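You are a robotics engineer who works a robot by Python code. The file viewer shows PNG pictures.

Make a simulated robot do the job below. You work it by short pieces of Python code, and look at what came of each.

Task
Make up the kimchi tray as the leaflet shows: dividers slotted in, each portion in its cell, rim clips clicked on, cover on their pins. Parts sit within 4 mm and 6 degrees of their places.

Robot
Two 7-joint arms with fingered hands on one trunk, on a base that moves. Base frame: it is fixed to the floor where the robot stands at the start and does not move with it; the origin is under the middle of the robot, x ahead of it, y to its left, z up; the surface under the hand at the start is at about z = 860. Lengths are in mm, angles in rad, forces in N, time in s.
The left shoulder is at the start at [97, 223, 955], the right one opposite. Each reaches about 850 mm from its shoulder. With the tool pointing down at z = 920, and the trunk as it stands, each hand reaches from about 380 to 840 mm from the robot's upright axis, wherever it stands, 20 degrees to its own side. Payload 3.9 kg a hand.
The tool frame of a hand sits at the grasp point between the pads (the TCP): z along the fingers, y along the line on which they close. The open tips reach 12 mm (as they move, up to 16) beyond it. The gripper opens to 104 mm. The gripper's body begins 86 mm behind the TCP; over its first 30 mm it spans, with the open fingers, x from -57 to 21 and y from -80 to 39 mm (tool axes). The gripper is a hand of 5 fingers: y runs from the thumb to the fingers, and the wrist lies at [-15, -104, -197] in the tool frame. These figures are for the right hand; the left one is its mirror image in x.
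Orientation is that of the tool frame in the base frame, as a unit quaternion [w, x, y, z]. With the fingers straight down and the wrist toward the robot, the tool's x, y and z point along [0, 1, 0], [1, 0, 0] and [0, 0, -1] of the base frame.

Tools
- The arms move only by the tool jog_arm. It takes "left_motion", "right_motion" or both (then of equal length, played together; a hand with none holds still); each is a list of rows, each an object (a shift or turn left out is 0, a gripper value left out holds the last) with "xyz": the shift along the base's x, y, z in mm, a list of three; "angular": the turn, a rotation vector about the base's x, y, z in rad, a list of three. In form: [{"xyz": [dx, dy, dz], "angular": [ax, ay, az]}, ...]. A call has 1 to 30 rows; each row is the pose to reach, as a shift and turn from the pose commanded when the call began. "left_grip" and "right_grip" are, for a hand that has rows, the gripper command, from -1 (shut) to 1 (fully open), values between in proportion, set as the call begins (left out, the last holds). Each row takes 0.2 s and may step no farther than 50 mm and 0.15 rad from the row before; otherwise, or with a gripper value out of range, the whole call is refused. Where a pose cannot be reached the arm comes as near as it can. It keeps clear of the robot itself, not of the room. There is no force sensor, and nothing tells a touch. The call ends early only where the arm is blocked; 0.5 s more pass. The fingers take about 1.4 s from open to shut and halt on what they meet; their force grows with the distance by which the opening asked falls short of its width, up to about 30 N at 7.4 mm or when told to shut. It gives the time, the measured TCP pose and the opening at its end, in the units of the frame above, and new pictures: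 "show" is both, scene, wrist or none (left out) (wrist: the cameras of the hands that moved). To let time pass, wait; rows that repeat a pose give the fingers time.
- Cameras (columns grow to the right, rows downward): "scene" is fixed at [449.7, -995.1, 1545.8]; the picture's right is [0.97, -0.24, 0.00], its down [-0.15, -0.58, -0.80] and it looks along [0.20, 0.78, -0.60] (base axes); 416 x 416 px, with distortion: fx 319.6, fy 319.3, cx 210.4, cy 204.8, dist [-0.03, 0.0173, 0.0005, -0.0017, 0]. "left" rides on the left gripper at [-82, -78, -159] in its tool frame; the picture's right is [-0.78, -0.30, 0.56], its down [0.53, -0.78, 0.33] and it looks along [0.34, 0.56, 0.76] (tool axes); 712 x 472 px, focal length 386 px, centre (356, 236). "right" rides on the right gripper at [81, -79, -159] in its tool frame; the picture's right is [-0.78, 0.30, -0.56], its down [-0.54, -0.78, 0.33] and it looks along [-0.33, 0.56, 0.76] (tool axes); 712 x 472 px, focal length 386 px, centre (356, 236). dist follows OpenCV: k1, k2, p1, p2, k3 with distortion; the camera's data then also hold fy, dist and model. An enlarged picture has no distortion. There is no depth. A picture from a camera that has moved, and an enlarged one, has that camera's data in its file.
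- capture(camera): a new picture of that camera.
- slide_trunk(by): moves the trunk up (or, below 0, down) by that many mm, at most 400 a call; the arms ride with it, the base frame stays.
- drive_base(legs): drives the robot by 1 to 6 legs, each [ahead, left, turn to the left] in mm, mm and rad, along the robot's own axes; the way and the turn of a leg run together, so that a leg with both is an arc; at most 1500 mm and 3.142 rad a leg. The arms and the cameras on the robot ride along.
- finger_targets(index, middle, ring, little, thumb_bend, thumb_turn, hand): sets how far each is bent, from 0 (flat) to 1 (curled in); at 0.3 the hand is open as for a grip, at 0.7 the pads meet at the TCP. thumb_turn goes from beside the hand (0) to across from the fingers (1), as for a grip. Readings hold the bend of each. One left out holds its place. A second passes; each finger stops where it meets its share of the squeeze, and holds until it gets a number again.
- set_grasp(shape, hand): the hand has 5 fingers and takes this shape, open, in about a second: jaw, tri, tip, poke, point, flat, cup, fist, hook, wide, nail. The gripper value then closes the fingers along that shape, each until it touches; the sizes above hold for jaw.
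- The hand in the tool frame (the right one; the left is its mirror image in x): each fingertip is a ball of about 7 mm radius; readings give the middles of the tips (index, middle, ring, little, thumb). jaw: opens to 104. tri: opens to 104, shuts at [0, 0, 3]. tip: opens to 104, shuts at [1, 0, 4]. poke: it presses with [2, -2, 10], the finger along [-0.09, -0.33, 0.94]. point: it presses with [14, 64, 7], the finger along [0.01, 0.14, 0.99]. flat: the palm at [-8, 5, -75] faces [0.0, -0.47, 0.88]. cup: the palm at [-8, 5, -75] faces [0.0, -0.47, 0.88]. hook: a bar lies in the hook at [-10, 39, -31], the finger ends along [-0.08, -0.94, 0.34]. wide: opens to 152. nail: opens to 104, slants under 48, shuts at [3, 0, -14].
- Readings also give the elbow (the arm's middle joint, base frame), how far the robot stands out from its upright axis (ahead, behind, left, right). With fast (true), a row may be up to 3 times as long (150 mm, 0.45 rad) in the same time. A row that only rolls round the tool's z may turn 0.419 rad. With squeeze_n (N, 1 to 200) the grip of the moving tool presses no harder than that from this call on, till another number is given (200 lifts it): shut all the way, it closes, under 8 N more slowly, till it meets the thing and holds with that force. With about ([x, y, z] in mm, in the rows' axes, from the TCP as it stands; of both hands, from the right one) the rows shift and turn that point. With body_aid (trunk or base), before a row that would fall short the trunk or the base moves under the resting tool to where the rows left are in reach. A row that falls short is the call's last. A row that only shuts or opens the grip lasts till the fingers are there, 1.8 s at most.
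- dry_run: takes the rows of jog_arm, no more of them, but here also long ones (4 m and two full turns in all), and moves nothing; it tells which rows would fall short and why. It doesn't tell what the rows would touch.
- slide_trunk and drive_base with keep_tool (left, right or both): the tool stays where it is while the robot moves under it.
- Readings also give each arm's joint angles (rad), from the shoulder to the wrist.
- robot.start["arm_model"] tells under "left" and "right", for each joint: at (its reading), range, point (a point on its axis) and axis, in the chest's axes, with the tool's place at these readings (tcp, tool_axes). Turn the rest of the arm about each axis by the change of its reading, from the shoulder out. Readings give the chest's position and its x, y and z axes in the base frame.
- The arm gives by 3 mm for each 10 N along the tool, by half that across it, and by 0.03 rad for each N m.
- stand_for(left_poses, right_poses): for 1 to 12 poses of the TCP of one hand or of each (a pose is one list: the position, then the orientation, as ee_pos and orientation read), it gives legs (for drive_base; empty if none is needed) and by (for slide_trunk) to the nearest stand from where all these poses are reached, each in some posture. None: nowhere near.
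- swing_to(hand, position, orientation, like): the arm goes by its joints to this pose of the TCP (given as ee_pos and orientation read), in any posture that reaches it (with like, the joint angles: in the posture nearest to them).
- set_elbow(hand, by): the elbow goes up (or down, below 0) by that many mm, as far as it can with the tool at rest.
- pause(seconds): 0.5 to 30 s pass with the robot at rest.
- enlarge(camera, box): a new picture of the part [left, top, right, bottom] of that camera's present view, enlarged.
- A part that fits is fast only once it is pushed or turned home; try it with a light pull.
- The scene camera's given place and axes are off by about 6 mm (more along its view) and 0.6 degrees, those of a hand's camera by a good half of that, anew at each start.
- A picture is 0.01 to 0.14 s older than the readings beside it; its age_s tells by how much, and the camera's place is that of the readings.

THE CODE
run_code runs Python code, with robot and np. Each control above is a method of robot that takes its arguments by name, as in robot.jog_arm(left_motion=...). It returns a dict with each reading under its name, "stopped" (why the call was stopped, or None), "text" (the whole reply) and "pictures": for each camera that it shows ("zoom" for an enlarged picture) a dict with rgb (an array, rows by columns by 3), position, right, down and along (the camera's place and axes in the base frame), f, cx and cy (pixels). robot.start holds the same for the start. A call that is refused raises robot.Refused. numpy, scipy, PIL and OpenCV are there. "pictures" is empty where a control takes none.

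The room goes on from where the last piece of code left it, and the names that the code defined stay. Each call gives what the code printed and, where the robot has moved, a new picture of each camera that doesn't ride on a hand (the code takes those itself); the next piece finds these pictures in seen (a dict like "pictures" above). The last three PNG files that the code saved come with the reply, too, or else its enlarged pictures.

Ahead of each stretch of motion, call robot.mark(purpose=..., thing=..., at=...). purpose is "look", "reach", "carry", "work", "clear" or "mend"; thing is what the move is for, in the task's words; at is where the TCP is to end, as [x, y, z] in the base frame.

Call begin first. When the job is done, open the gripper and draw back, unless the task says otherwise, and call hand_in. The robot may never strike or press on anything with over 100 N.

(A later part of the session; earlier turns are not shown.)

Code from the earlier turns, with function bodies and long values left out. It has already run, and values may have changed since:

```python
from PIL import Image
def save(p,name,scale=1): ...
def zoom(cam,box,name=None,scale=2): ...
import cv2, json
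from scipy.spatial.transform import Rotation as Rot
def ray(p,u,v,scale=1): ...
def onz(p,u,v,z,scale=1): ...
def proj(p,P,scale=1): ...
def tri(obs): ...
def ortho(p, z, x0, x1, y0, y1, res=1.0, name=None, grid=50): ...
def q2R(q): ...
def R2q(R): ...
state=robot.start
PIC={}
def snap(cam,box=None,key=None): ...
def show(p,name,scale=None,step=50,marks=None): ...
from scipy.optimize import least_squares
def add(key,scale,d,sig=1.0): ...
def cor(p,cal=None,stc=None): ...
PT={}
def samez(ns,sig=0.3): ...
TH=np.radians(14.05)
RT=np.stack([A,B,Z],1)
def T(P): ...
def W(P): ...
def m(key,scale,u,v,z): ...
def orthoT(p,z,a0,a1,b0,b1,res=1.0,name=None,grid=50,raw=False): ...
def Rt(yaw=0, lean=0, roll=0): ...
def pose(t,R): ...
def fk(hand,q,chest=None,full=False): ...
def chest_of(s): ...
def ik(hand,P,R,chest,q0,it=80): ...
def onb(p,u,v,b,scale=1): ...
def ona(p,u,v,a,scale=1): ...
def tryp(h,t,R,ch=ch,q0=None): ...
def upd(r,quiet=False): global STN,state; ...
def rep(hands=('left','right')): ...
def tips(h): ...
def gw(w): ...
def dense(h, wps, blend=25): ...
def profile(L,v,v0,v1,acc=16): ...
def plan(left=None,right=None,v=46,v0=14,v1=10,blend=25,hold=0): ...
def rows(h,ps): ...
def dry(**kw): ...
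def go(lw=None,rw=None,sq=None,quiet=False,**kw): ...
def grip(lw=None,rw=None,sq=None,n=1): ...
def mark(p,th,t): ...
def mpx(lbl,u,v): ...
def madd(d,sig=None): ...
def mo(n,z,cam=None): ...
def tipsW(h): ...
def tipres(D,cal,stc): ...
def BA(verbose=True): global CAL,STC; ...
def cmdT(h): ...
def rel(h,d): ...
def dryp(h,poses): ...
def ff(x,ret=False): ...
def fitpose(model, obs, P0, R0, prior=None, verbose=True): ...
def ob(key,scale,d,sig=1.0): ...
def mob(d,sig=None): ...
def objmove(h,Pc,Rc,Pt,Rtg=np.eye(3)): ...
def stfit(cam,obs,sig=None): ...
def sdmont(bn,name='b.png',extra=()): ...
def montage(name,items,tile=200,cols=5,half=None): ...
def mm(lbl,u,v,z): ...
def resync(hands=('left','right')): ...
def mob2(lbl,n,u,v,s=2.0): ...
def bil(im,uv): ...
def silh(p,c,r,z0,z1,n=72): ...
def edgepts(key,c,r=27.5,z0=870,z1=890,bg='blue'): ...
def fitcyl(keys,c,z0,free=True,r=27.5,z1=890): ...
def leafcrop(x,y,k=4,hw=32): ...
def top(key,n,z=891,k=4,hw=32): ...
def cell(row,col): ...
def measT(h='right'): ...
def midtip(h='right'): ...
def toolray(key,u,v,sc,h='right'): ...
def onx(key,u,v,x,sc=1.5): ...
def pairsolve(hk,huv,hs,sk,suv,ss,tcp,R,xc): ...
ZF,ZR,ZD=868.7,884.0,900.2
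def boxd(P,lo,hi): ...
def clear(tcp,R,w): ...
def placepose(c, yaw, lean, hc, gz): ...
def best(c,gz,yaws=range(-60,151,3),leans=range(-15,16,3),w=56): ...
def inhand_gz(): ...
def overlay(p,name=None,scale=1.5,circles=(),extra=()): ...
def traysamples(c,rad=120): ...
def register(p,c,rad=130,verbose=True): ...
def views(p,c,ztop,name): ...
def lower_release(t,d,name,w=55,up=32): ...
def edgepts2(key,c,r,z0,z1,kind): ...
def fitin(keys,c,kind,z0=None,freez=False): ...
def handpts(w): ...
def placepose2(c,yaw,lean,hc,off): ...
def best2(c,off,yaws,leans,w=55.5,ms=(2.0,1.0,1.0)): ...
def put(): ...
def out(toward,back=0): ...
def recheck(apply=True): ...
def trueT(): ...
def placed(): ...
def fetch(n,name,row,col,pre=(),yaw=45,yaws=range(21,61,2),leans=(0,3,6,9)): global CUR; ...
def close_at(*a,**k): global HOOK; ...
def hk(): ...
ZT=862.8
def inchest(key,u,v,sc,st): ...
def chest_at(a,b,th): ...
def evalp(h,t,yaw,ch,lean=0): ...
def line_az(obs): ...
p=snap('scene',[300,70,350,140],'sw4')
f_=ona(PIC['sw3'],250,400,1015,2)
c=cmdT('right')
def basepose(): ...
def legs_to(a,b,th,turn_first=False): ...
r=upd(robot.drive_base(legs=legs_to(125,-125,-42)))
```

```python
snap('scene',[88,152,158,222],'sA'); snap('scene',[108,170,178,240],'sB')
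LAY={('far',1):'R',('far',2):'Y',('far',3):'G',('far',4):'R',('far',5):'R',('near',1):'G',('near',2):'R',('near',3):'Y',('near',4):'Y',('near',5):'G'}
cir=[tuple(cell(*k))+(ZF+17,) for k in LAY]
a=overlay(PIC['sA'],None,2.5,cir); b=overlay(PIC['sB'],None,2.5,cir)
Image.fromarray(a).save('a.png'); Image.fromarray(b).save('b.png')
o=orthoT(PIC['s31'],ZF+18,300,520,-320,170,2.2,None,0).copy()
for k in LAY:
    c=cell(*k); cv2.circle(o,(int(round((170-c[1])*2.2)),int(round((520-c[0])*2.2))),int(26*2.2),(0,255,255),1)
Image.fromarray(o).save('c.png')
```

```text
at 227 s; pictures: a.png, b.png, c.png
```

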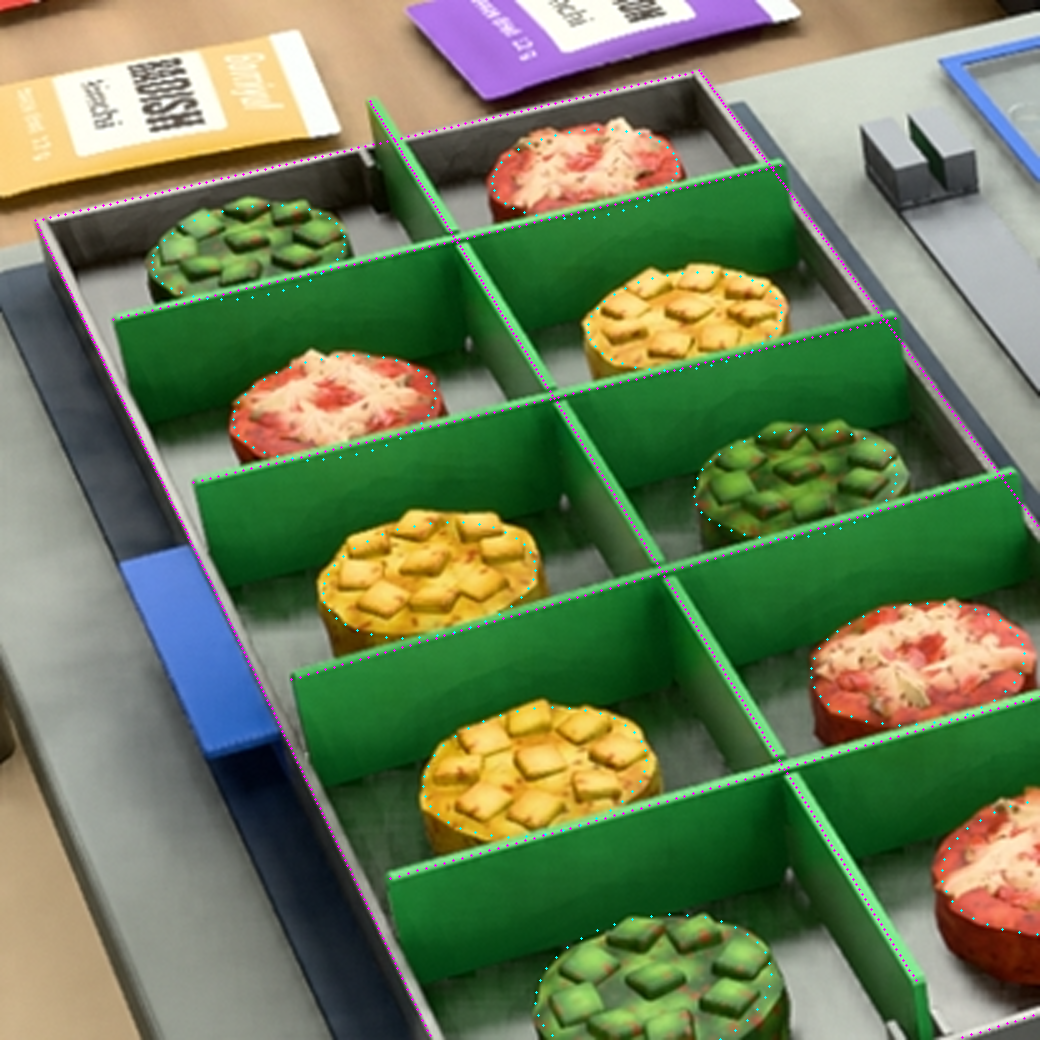

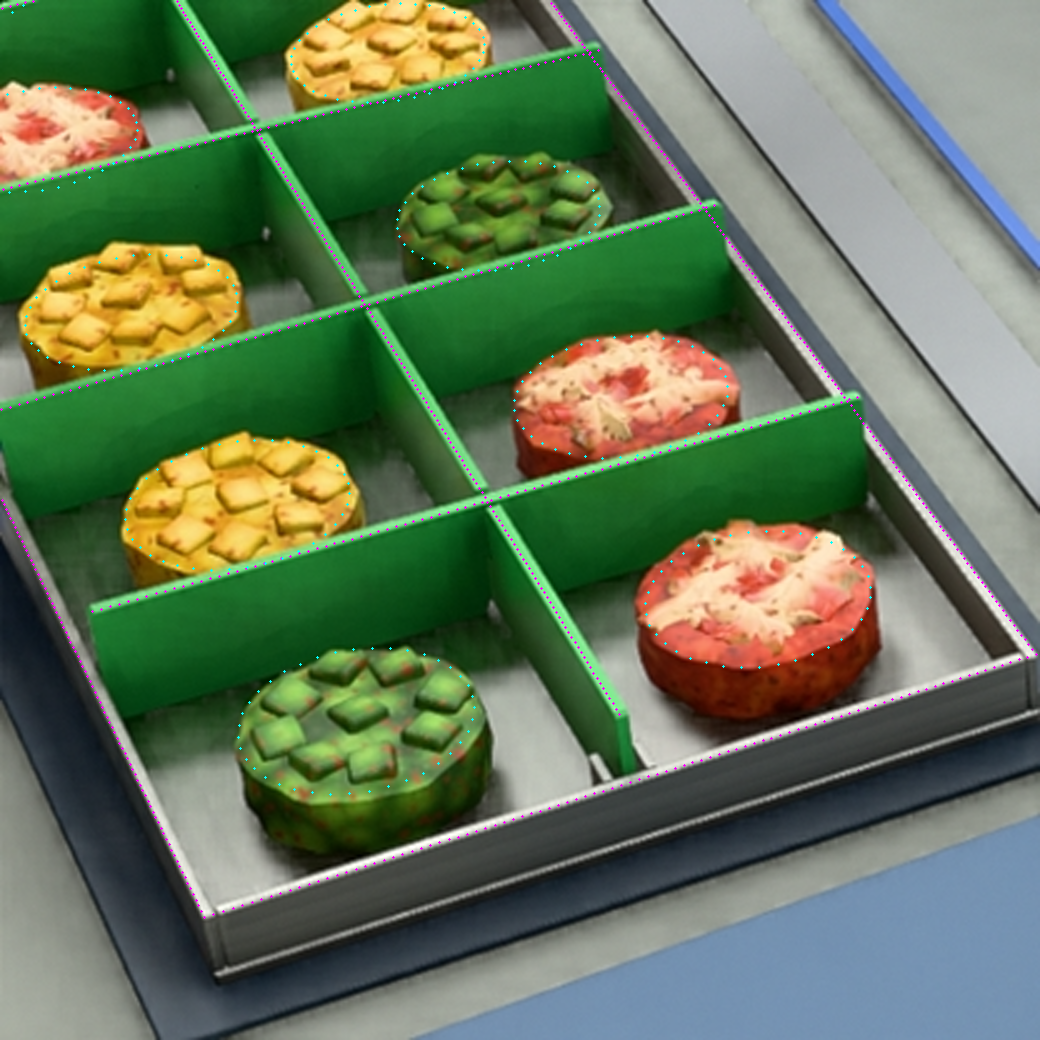

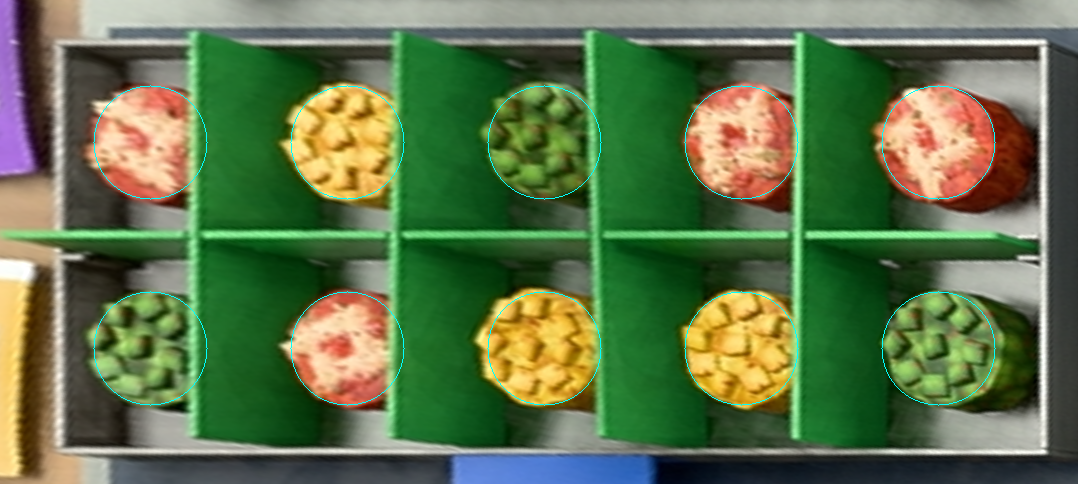

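```python
Lp=[((890,70,1020),Rt(-16,6),50),((940,88,940),Rt(-19,8))]
r=dry(left=Lp+[((974,77,928),None,8),((974,77,892),None)])
if 'fall short:' not in r['text']:
    go(left=Lp,lw=27,v0=14,v1=10)
    p=snap('left',None,'l32'); show(p,'a.png')
    u,v=proj(cor(p),PT['pinD']-[0,0,22]); 
    show(snap('left',[u-75,v-50,u+75,v+50],'l32z'),'b.png')
    show(snap('scene',[200,105,270,175],'s32'),'c.png')
    print(state['left_fingertips'])
```

```text
dry: every row is in reach
left fingertips at the last pose, as now bent (base frame): [[943.0, 304.0, 891.0], [944.0, 320.0, 891.0], [914.0, 340.0, 947.0], [912.0, 351.0, 952.0], [909.0, 315.0, 887.0]]
left T [938.2  91.1 940.2] yaw -18.68 z-axis [ 128.  -44. -991.] w 26.4 q [ 1.02  1.53 -1.    1.24  1.46 -0.75  0.14]
[[-8.9, 20.8, 3.9], [7.9, 19.8, 4.6], [25.4, -6.9, -56.0], [36.5, -8.5, -61.8], [-0.2, -21.5, 3.1]]
at 230 s; pictures: scene, a.png, b.png, c.png
```

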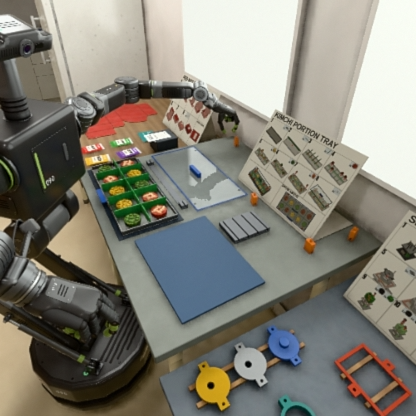

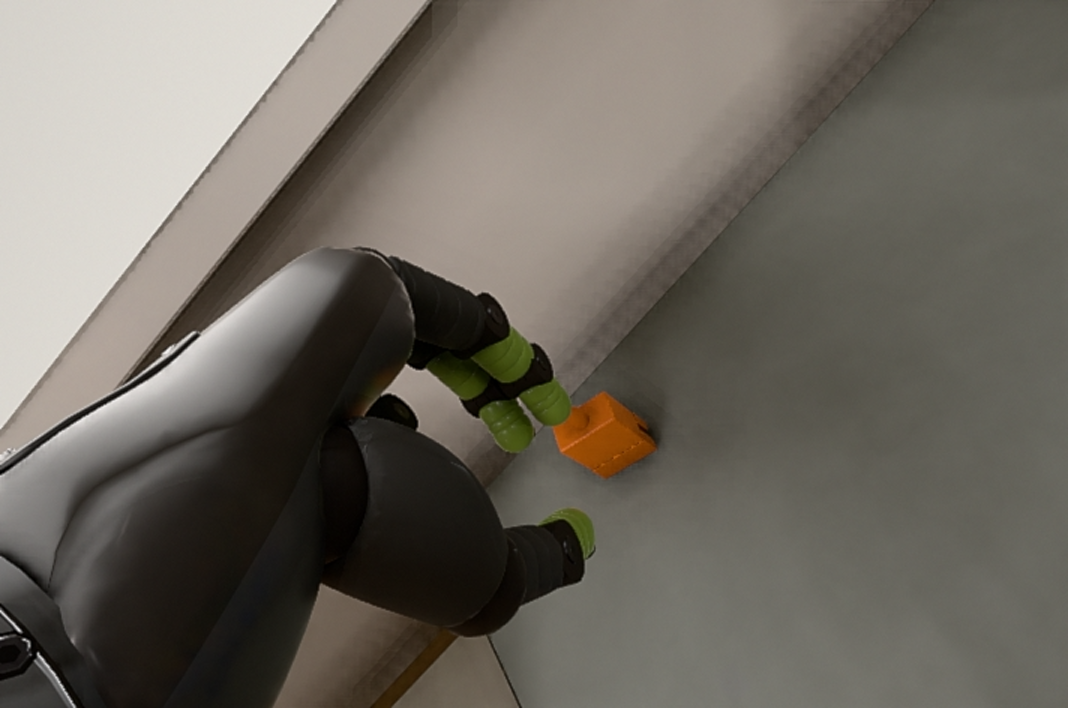

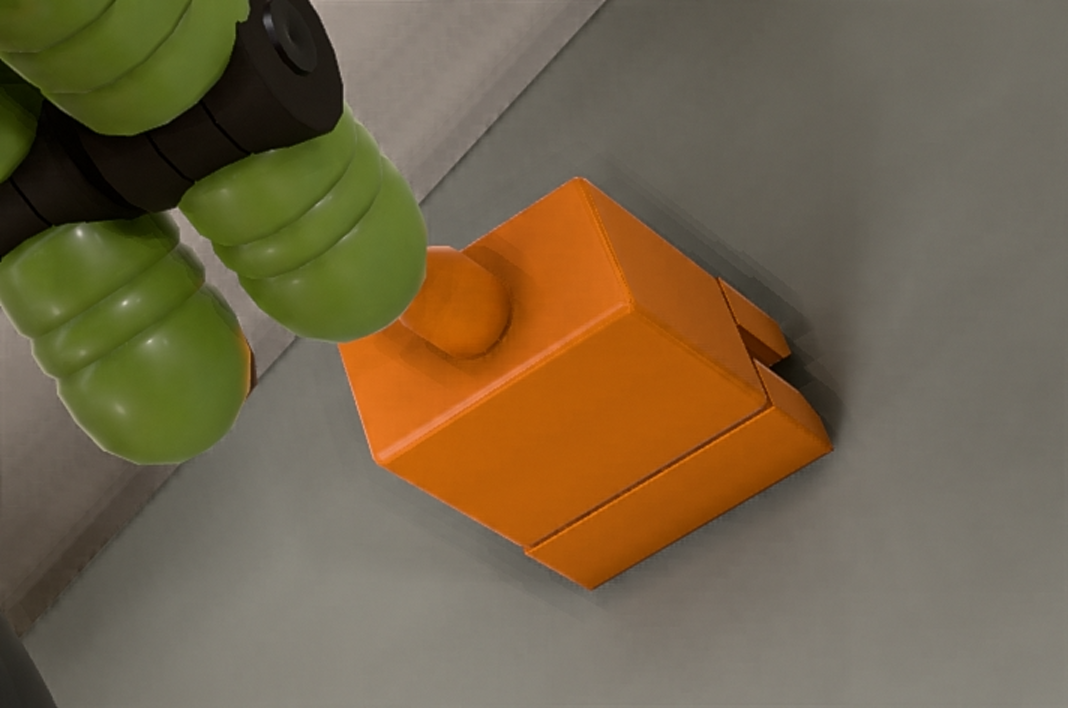

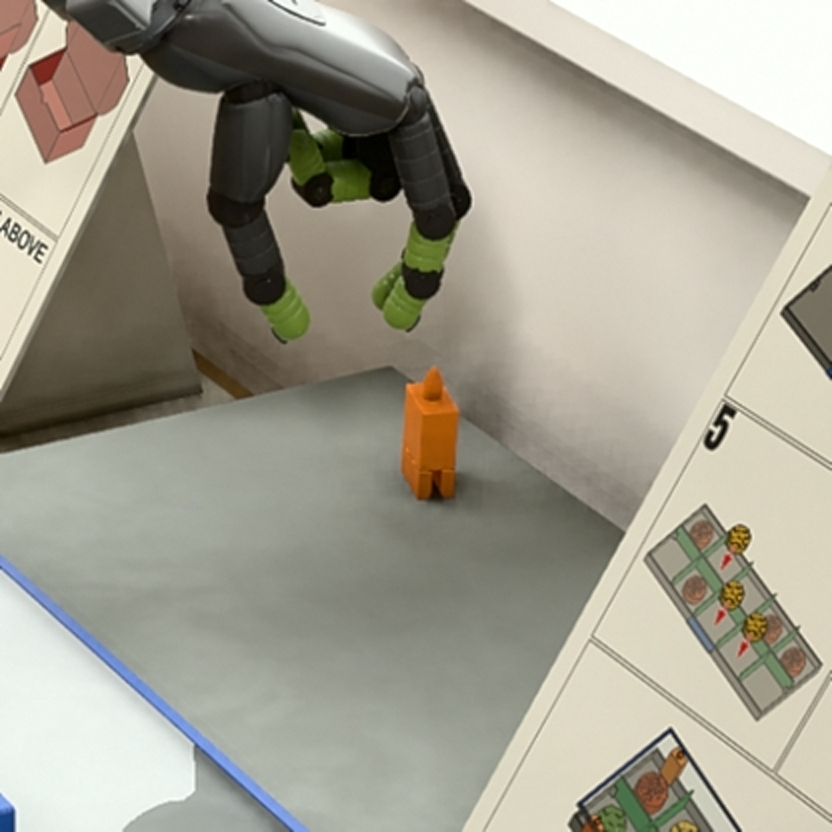

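```python
def clipmodel(Wd=15,L=28,Hh=36,lg=11.5,pin=12.5):
    M={}
    for n,sx in(('N',-1),('F',1)):
        for k,sy in(('L',1),('R',-1)):
            M['t'+n+k]=(sx*Wd/2,sy*L/2,0); M['m'+n+k]=(sx*Wd/2,sy*L/2,lg-Hh); M['b'+n+k]=(sx*Wd/2,sy*L/2,-Hh)
    M['pin']=(0,0,pin); return M
o=ob('l32z',1.5,dict(tFR=(580,176),tNR=(634,307),tNL=(376,464),mNR=(772,405),mNL=(526,551),bNR=(833,449),bNL=(593,590),mFR=(720,278)),2)
def ff(x):
    M=clipmodel(*x[3:7]); R=Rot.from_rotvec([0,0,np.radians(x[2])]).as_matrix(); P=np.array([x[0],x[1],ZT+x[5]])
    return np.concatenate([(proj(cor(PIC[k]),W(R@np.array(M[n])+P))-(u,v))/s for k,n,u,v,s in o])
s=least_squares(ff,[974,77,-19,15,28,36,11.5]); print(s.x,np.abs(s.fun).max())
tp=tips('left'); c=cor(PIC['s32'])
print('tips predicted px',proj(c,tipsW('left')[[0,1,4]],2),'pin',proj(c,PT['pinD'],2))
print('seen',[onb(PIC['s32'],*uv,tp[i][1],2).round(1) for i,uv in((0,(402,313)),(4,(290,321)))],tp[[0,4]])
```

```text
[974.2   77.34 -18.26  14.38  27.3   37.07  12.2 ] 0.6908408899977303
tips predicted px [[398.69 312.81]
 [386.48 297.49]
 [288.09 322.06]] pin [433.45 367.56]
seen [array([956.9,  75.9, 938.8]), array([919.2,  97.6, 934.5])] [[955.35  75.86 939.16]
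 [918.33  97.56 934.21]]
at 230 s; pictures: none, as the robot has not moved
```

```python
CLM=clipmodel(14.5,27.6,37.2,12.2,12.3)
E=measT('left')-cmdT('left')+[1,0,0]; g=np.array([974.4,77.3,895]); gg=g-E
mark('reach','rim clip (far left on the table)',g)
go(left=[((gg[0],gg[1],928),Rt(-18.5,4),8),(tuple(gg),None)],v=16,v0=8,v1=6)
print(tips('left')[[0,1,4]])
close_at(g-[1,0,0],8,20,'left'); print(state['left_fingertips'])
show(snap('left',[290,240,440,340],'l33z'),'b.png')
show(snap('scene',[210,115,260,165],'s33'),'c.png')
```

```text
left T [976.   77.1 896.4] yaw -18.26 z-axis [  65.  -23. -998.] w 26.4 q [ 1.09  1.3  -0.99  0.92  1.45 -0.81 -0.03]
[[993.18  62.02 893.97]
 [997.54  78.27 893.17]
 [955.78  83.52 891.82]]
corr [-2.6  0.2 -1.4]
left T [973.2  76.9 893.7] yaw -18.26 z-axis [  65.  -23. -998.] w 13.9 q [ 1.07  1.31 -0.99  0.94  1.45 -0.8  -0.01]
[[-8.9, 11.9, 2.4], [9.2, 10.9, 2.6], [24.9, -7.0, -57.6], [35.6, -8.0, -65.1], [-0.6, -13.0, 1.3]]
at 232 s; pictures: scene, b.png, c.png
```

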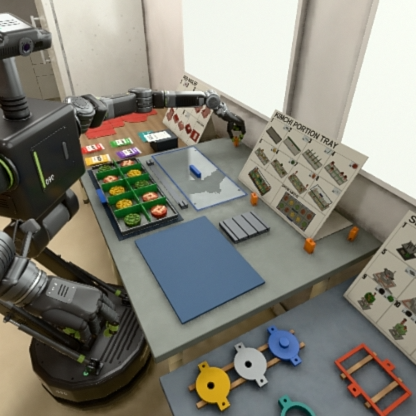

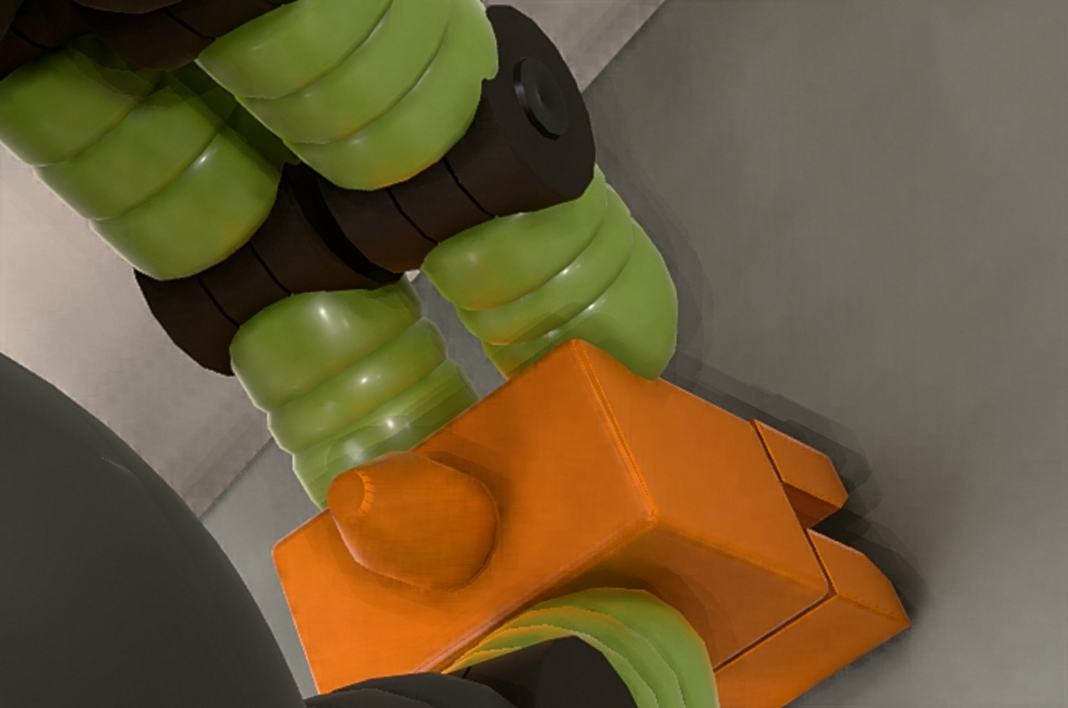

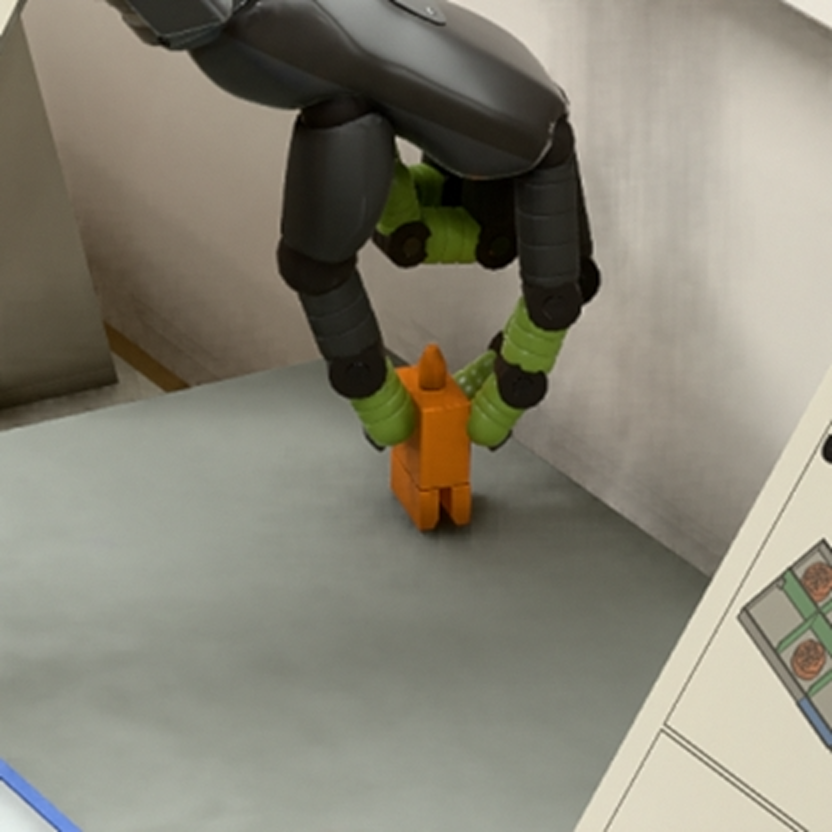

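```python
S3=(122,-400,33)
a0,b0,t0=basepose()
def carry_over(pt,yaw,S):
    r_=Rot.from_rotvec([0,0,np.radians(t0-S[2])]).as_matrix()[:2,:2]@(np.array(pt[:2])-S[:2])+[a0,b0]
    return (r_[0],r_[1],pt[2]),Rt(yaw+t0-S[2])
w=carry_over((330,107,975),0,S3); print(w[0])
Lp=[(rel('left',(-2,0,35)),None,15),((900,40,965),Rt(-30,2),50),w]
r=dry(left=Lp)
if 'fall short:' not in r['text']:
    mark('carry','rim clip 1',(316,107.5,903))
    go(left=Lp,v0=9,v1=14)
    r=upd(robot.drive_base(legs=legs_to(*S3,turn_first=True))); resync(); print(basepose(),r['left_elbow'],r['right_elbow'],r['left_fingertips'])
    show(snap('left',None,'l34'),'a.png'); show(snap('right',None,'r34'),'b.png')
```

```text
(np.float64(679.3519091444276), np.float64(-189.60414488701883), 975)
dry: every row is in reach
left fingertips at the last pose, as now bent (base frame): [[703.0, -31.0, 972.0], [718.0, -21.0, 972.0], [723.0, 2.0, 1033.0], [732.0, 8.0, 1040.0], [699.0, -5.0, 973.0]]
left T [ 679.9 -185.9  974.4] yaw -74.50 z-axis [    4.     4. -1000.] w 10.8 q [ 1.19  1.31 -0.97  1.96  1.51 -1.13  0.03]
left T [325.5 113.5 975.1] yaw 0.01 z-axis [   -1.     4. -1000.] w 10.9 q [ 1.19  1.31 -0.97  1.96  1.51 -1.13  0.03]
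right T [ 671.4 -520.5 1012.5] yaw 48.07 z-axis [    6.    -1. -1000.] w 55.2 q [ 1.55  1.65 -1.27  2.07  1.56 -1.12  0.19]
(np.float64(117.63117201982966), np.float64(-398.27175065430043), np.float64(33.16172231877984)) [-100.1, 92.0, 1114.3] [633.8, -716.3, 1154.9] [[-8.9, 11.9, 3.4], [8.7, 11.0, 3.7], [24.9, -4.4, -65.0], [37.2, -5.5, -70.2], [-0.6, -13.0, 1.3]]
at 242 s; pictures: scene, a.png, b.png
```

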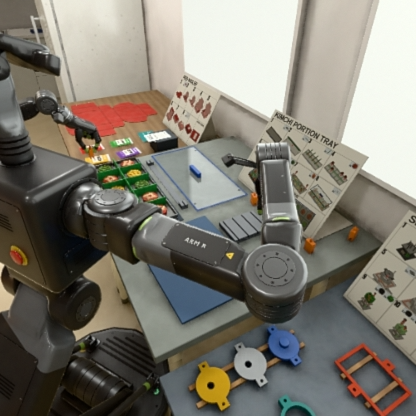

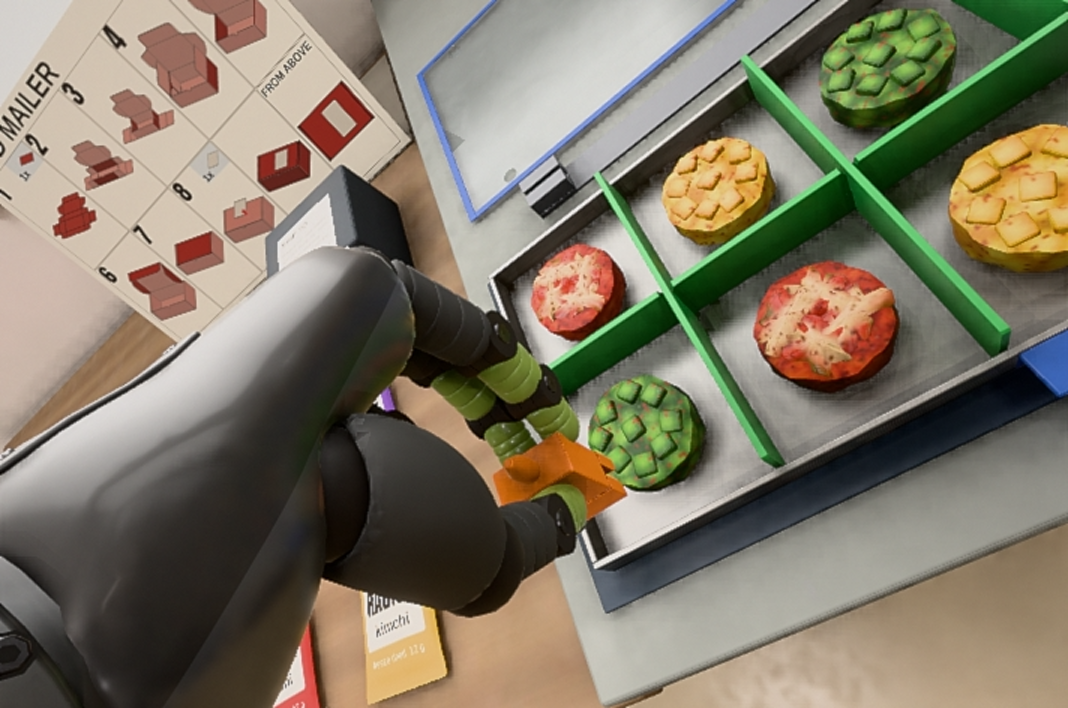

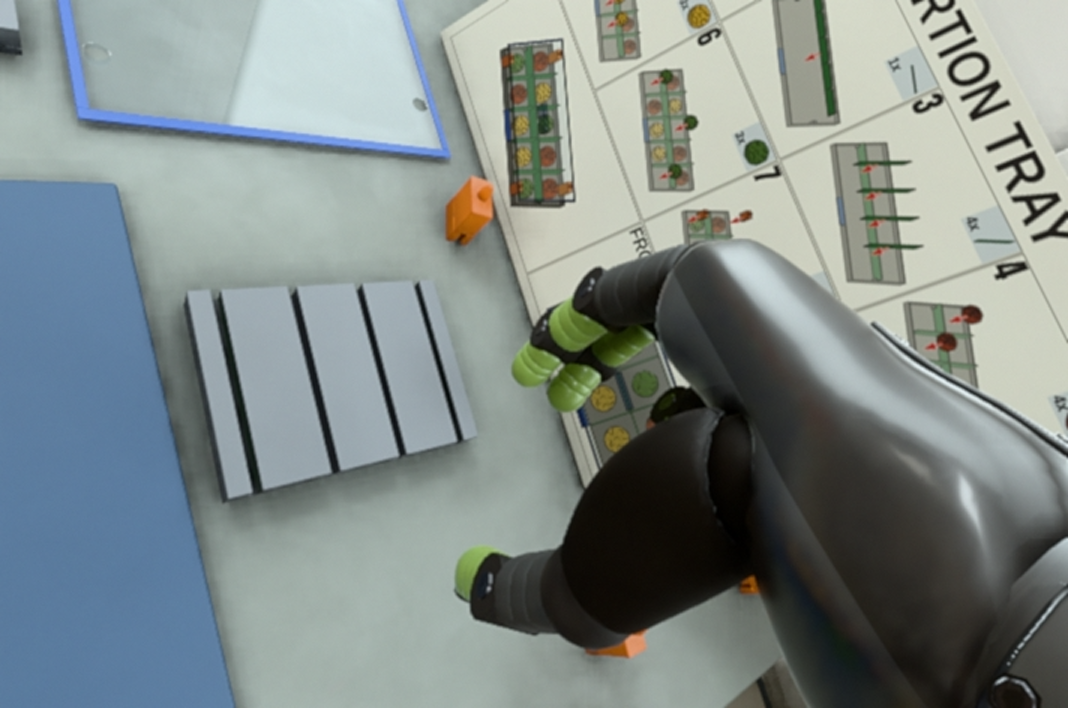

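```python
ZC=PT['cvNR'][2]
pl=snap('left',[265,0,385,160],'l34c'); pr_=snap('right',[30,10,320,120],'r34c'); snap('right',[30,10,150,95],'r34d'); snap('right',[230,40,320,120],'r34e'); snap('left',[295,95,375,155],'l34d'); snap('left',[268,10,348,70],'l34e')
k=8
ims=[orthoT(PIC[key],ZC,a-25,a+25,b-35,b+35,k,None,10) for key,a,b in(('l34e',775,135),('r34e',775,-270),('l34d',593,135),('r34d',593,-270))]
Image.fromarray(np.vstack([np.hstack(ims[:2]),np.hstack(ims[2:])])).save('a.png')
```

```text
at 242 s; pictures: a.png
```

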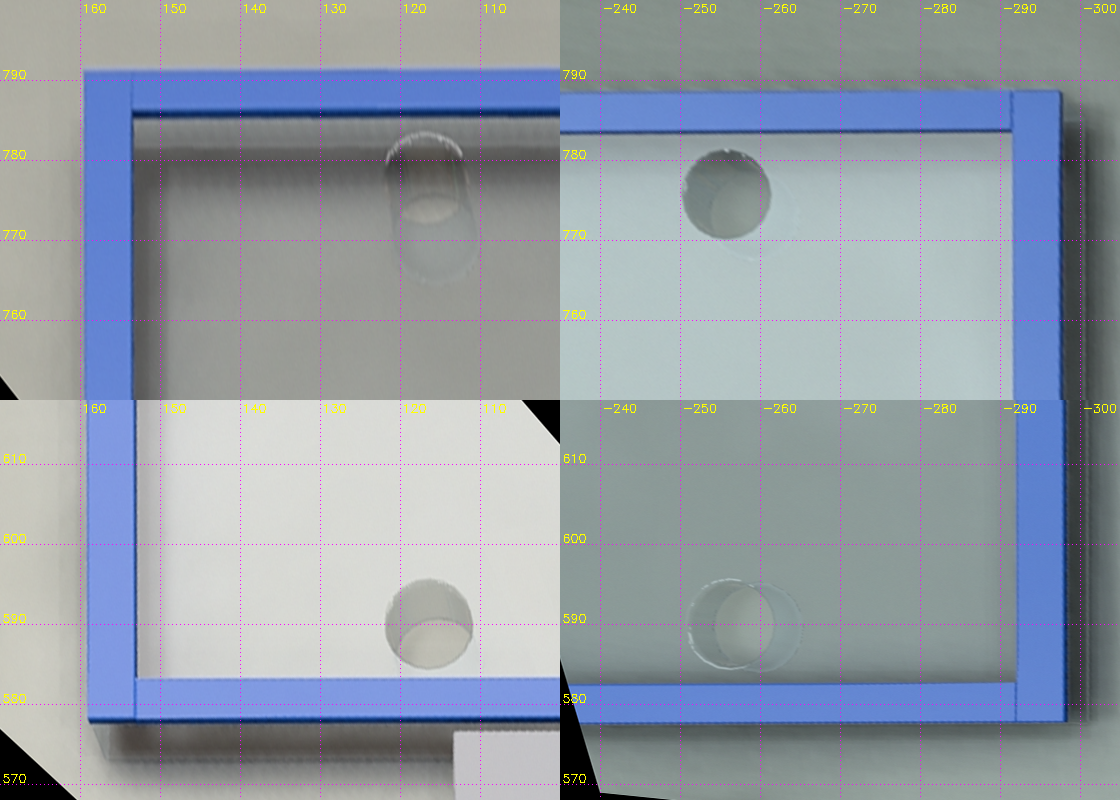

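```python
p=snap('left',[315,270,435,350],'l34z'); show(p,'a.png')
d=register(snap('left',None,'l34f'),np.array([360,80]),160); overlay(PIC['l34f'],'b.png');
```

```text
tray seen shifted by [0.4 3.6 1.3] score 39.9
at 242 s; pictures: a.png, b.png
```

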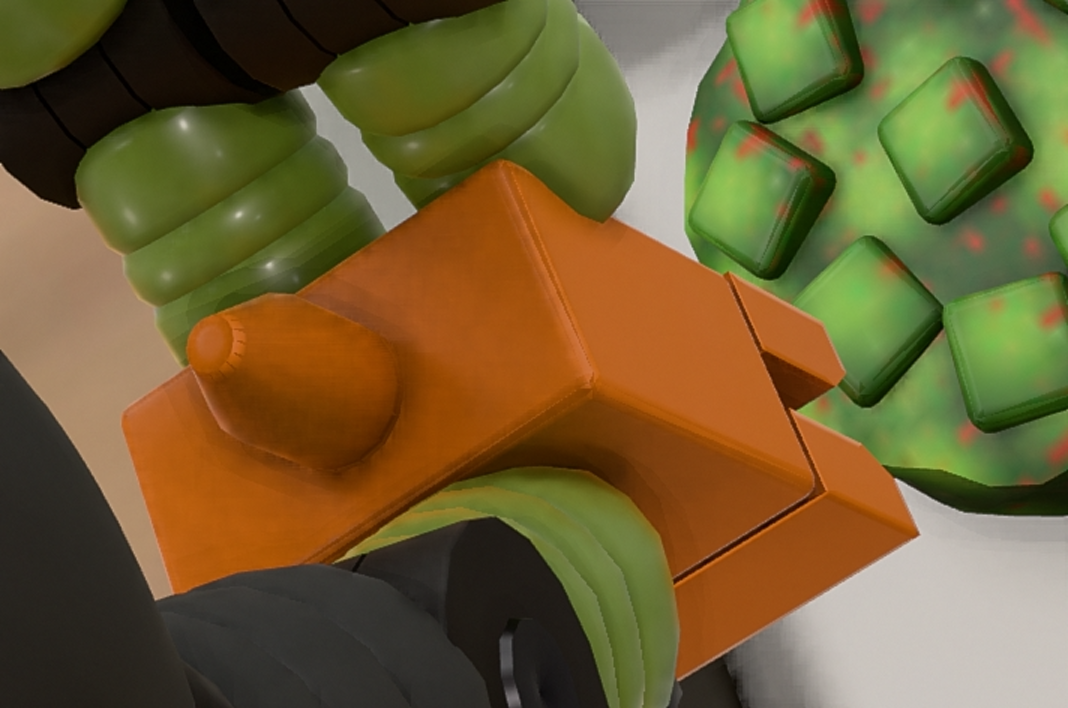

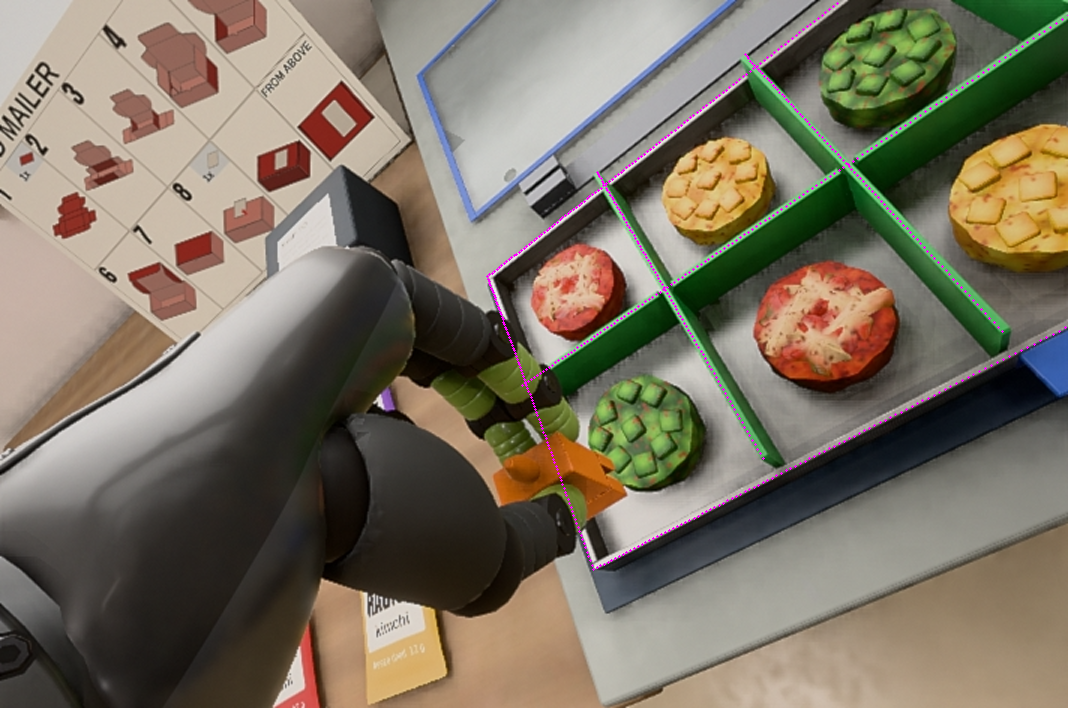

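```python
o=ob('l34z',1.5,dict(tFR=(506,157),tNR=(594,386),tFL=(119,418),pin=(213,345),mNR=(825,490),mFR=(727,272),bNR=(919,534)),2)
Tt=measT('left')-d
Pp,Rp_=fitpose(CLM,o,Tt+[0,0,6.3],np.eye(3),[5,5,1.0,20,20,20])
print('rel TCP',Pp-Tt)
# local landmarks relative to the tray corner, from this same view
montage('a.png',[('left',n,W(v)) for n,v in dict(trNL=(314.6,148.4,ZR),d1N=(318.4,57.1,ZD),trFL=(503.4,148.4,ZR),d2N=(318.4,-30.4,ZD)).items()],cols=4,tile=260)
t,R=objmove('left',Pp,Rp_,(316.1,107.6,ZR+5+37.2)); print(t)
hold_l=dict(Pp=Pp,Rp=Rp_,Tt=Tt,Rt=RT.T@q2R(state['left_orientation']))
go(left=[((t[0],t[1],t[2]+22),R,10),(t,None)],v=20,v0=10,v1=6)
p=snap('left',None,'l35'); d=register(p,np.array([340,80]),130); overlay(p,'b.png'); show(snap('left',[315,270,465,370],'l35z'),'c.png')
```

```text
pos [325.11 111.44 979.04] rot deg (a,b,z) [1.17 3.01 2.81] sd [0.33 0.34 0.66 0.56 0.54 0.67] res [0.6 1.6 0.5 0.7 0.3 1.1 0.3]
rel TCP [-0.02  1.61  5.27]
(np.float64(317.30748680610805), np.float64(107.9675896855515), np.float64(920.3031785687937))
left T [318.3 109.1 921.1] yaw -2.91 z-axis [  47.  -17. -999.] w 10.9 q [ 1.04  1.38 -1.01  1.98  1.53 -0.89 -0.09]
tray seen shifted by [ 0.2  3.8 -0. ] score 34.1
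at 243 s; pictures: scene, a.png, b.png, c.png
```

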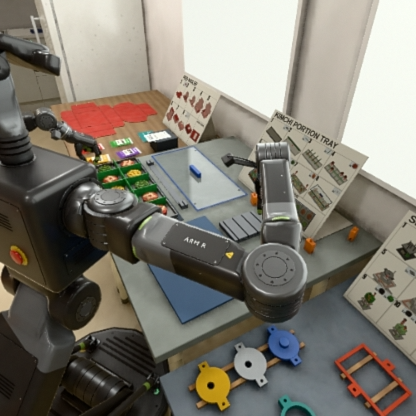

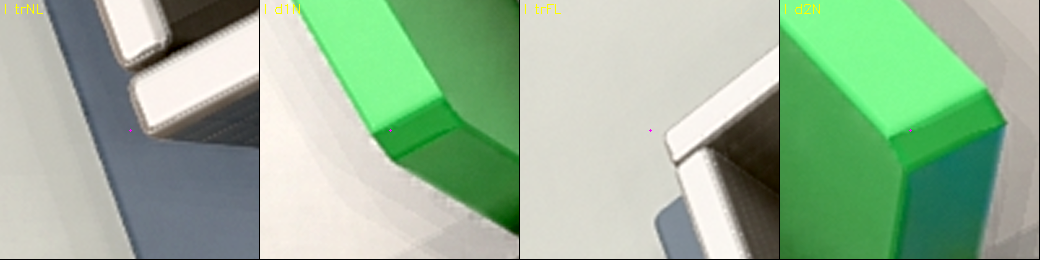

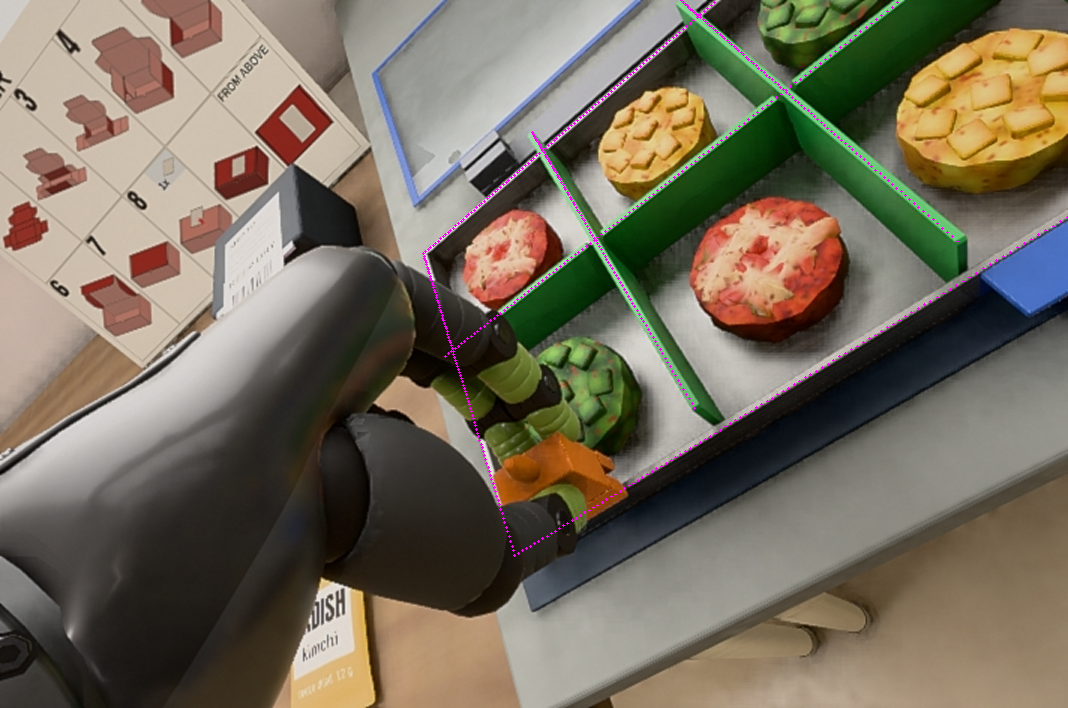

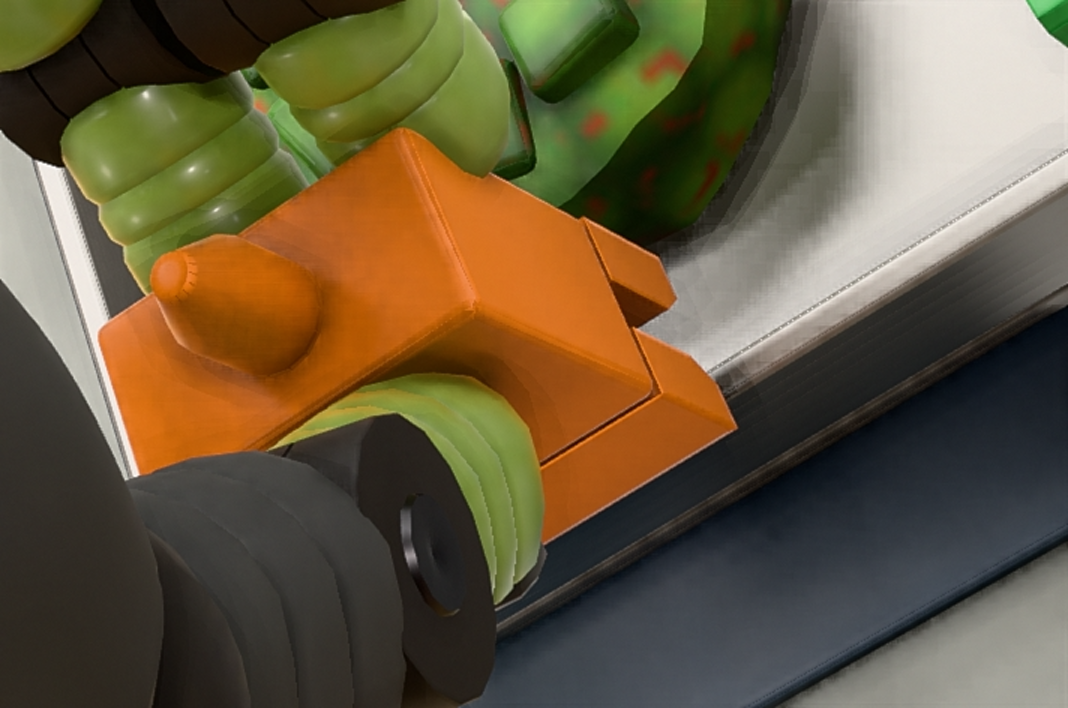

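```python
def clipnow(h,hold,d):
    Rn=RT.T@q2R(state[h+'_orientation']); D=Rn@hold['Rt'].T
    return measT(h)-d+D@(hold['Pp']-hold['Tt']),D@hold['Rp']
P1,R1=clipnow('left',hold_l,d); print(P1)
o=ob('l35z',1.5,dict(tFR=(405,126),tNR=(475,309),tFL=(96,335),pin=(171,276),mNR=(660,392),mFR=(582,217),bNR=(737,429)),2)
Pp,Rp_=fitpose(CLM,o,P1,R1,[3,3,0.5,10,10,10])
print('slot mouth centre',Rp_@[0,0,-37.2]+Pp)
print('near rim inner',m('l35z',1.5,712,372,ZR),m('l35z',1.5,1066,152,ZR),'outer',m('l35z',1.5,735,396,ZR),m('l35z',1.5,1066,194,ZR))
print('end wall outer',m('l35z',1.5,35,165,ZR),m('l35z',1.5,120,472,ZR),'inner',m('l35z',1.5,66,168,ZR),m('l35z',1.5,100,298,ZR))
print('earlier view: corner',mm('l trNL',147,138,ZR),mm('l trFL',665,138,ZR),'d1N',mm('l d1N',408,117,ZD),'d2N',mm('l d2N',938,113,ZD))
montage('a.png',[('left',n,W(v)) for n,v in dict(d1N=(318.4,57.1,ZD),trFL=(503.4,148.4,ZR),d2N=(318.4,-30.4,ZD),matNL=T(PT['matNL'])).items()],cols=4,tile=260)
```

```text
[317.9  107.01 926.38]
pos [316.56 108.08 926.47] rot deg (a,b,z) [-0.27  0.05  0.2 ] sd [0.27 0.23 0.44 0.61 0.65 0.84] res [0.6 0.9 0.5 0.5 0.2 1.5 0.7]
slot mouth centre [316.38 107.92 889.27]
near rim inner [316.2  95.8 884. ] [316.3  63.6 884. ] outer [313.5  94.9 884. ] [313.5  65.2 884. ]
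end wall outer [369.3 148.4 884. ] [337.  149.2 884. ] inner [366.9 145.3 884. ] [353. 146. 884.]
earlier view: corner [314.  147.8 884. ] [502.1 147.6 884. ] d1N [318.5  56.3 900.2] d2N [318.5 -31.3 900.2]
at 243 s; pictures: a.png
```

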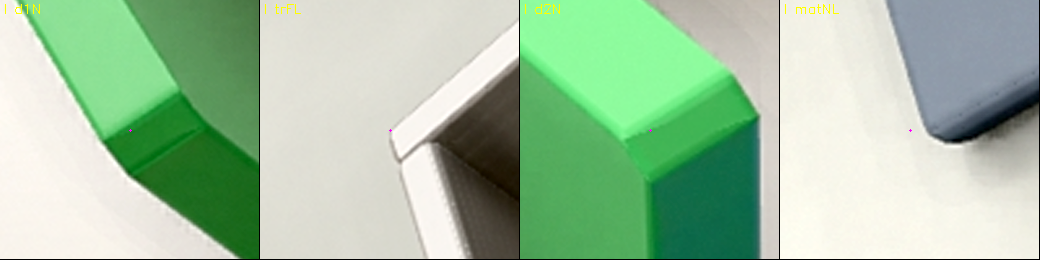

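```python
mark('work','rim clip 1',measT('left')+[-1.3,0,-17.5])
c=cmdT('left'); z_free=measT('left')[2]
go(left=[(tuple(c+[-1.3,-0.1,-3]),None,2),(tuple(c+[-1.3,-0.1,-23.5]),None)],v=6,v0=4,v1=3,hold=1)
print('went down',z_free-measT('left')[2],state['left_fingertips'])
p=snap('left',None,'l36'); d=register(p,np.array([340,80]),130); show(snap('left',[315,270,465,370],'l36z'),'c.png')
show(snap('scene',[75,150,125,200],'s36'),'a.png')
```

```text
left T [317.3 108.2 903.7] yaw -2.91 z-axis [  55.  -14. -998.] w 11.7 q [ 0.99  1.38 -1.03  1.97  1.51 -0.83 -0.1 ]
went down 17.399999999999977 [[-8.9, 11.9, 3.4], [8.7, 11.0, 3.7], [24.9, -4.4, -65.0], [37.2, -5.5, -70.2], [-0.5, -12.4, 2.8]]
tray seen shifted by [ 0.6  2.5 -0.3] score 33.8
at 245 s; pictures: scene, c.png, a.png
```

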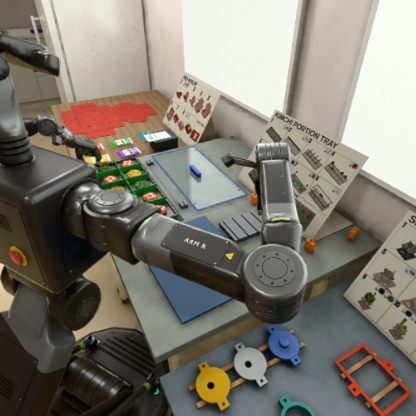

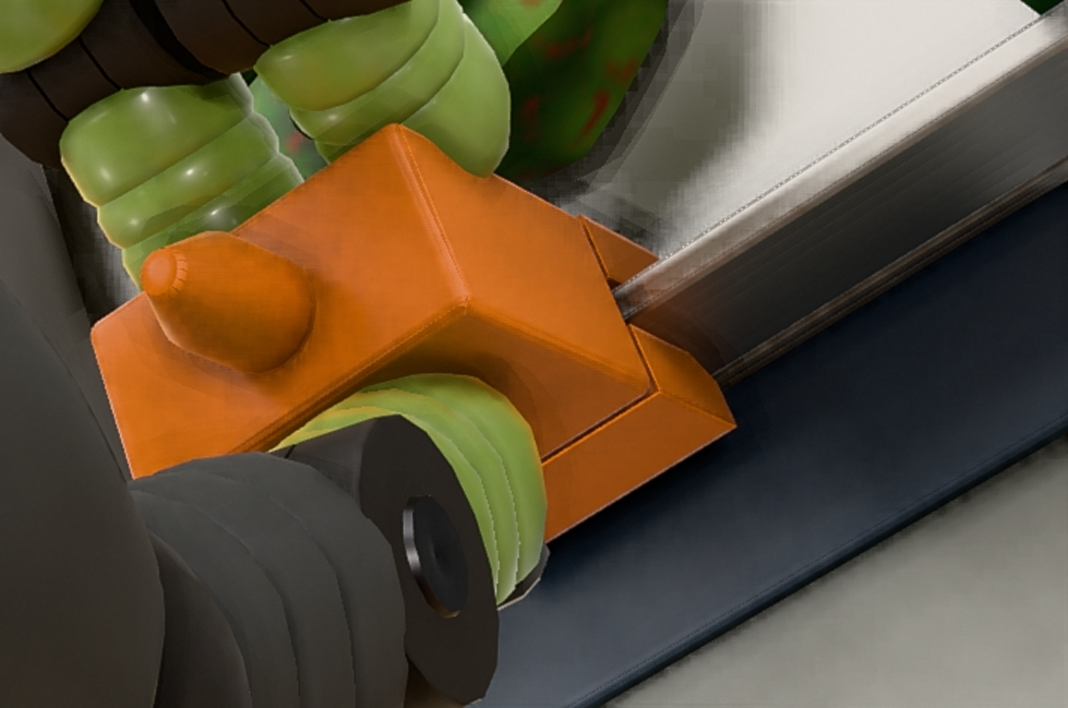

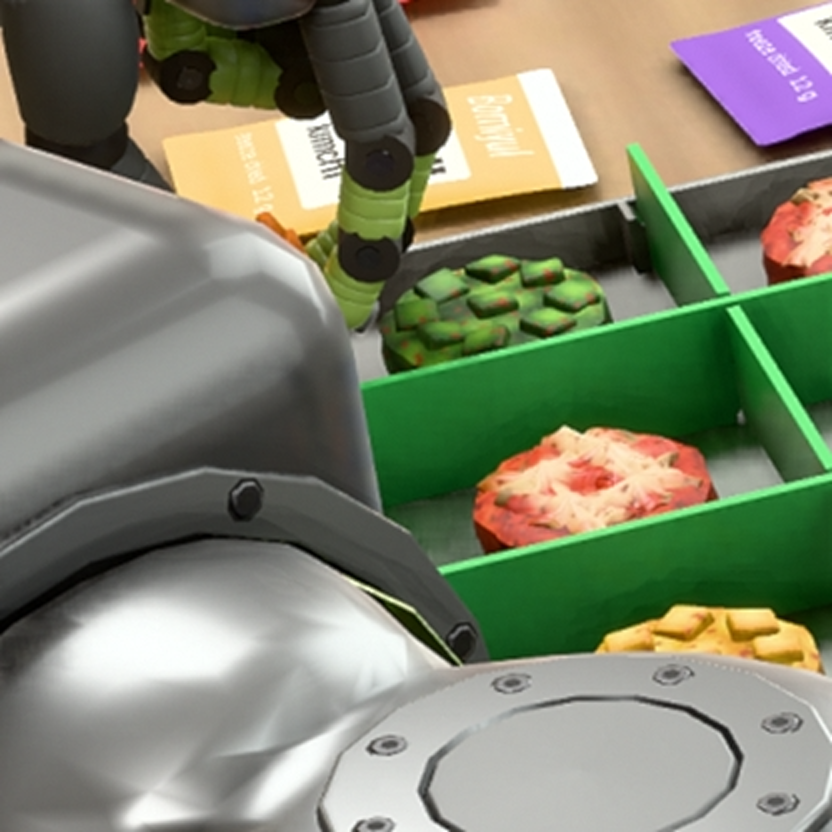

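```python
z_seat=measT('left')[2]
go(left=[(rel('left',(0,0,8.6)),None)],v=5,v0=4,v1=3,hold=1)
print('rose',measT('left')[2]-z_seat,state['left_fingertips'])
p=snap('left',None,'l37'); d=register(p,np.array([340,80]),130); show(snap('left',[315,270,465,370],'l37z'),'c.png')
show(snap('scene',[75,150,125,200],'s37'),'a.png')
```

```text
left T [317.  108.4 905.6] yaw -3.00 z-axis [  49.  -16. -999.] w 10.2 q [ 1.    1.38 -1.03  1.98  1.51 -0.85 -0.09]
rose 1.8999999999999773 [[-8.9, 11.9, 3.4], [8.7, 11.0, 3.7], [24.9, -4.4, -65.0], [37.2, -5.5, -70.2], [-1.2, -13.3, 3.3]]
tray seen shifted by [ 0.3  2.4 -1. ] score 34.8
at 246 s; pictures: scene, c.png, a.png
```

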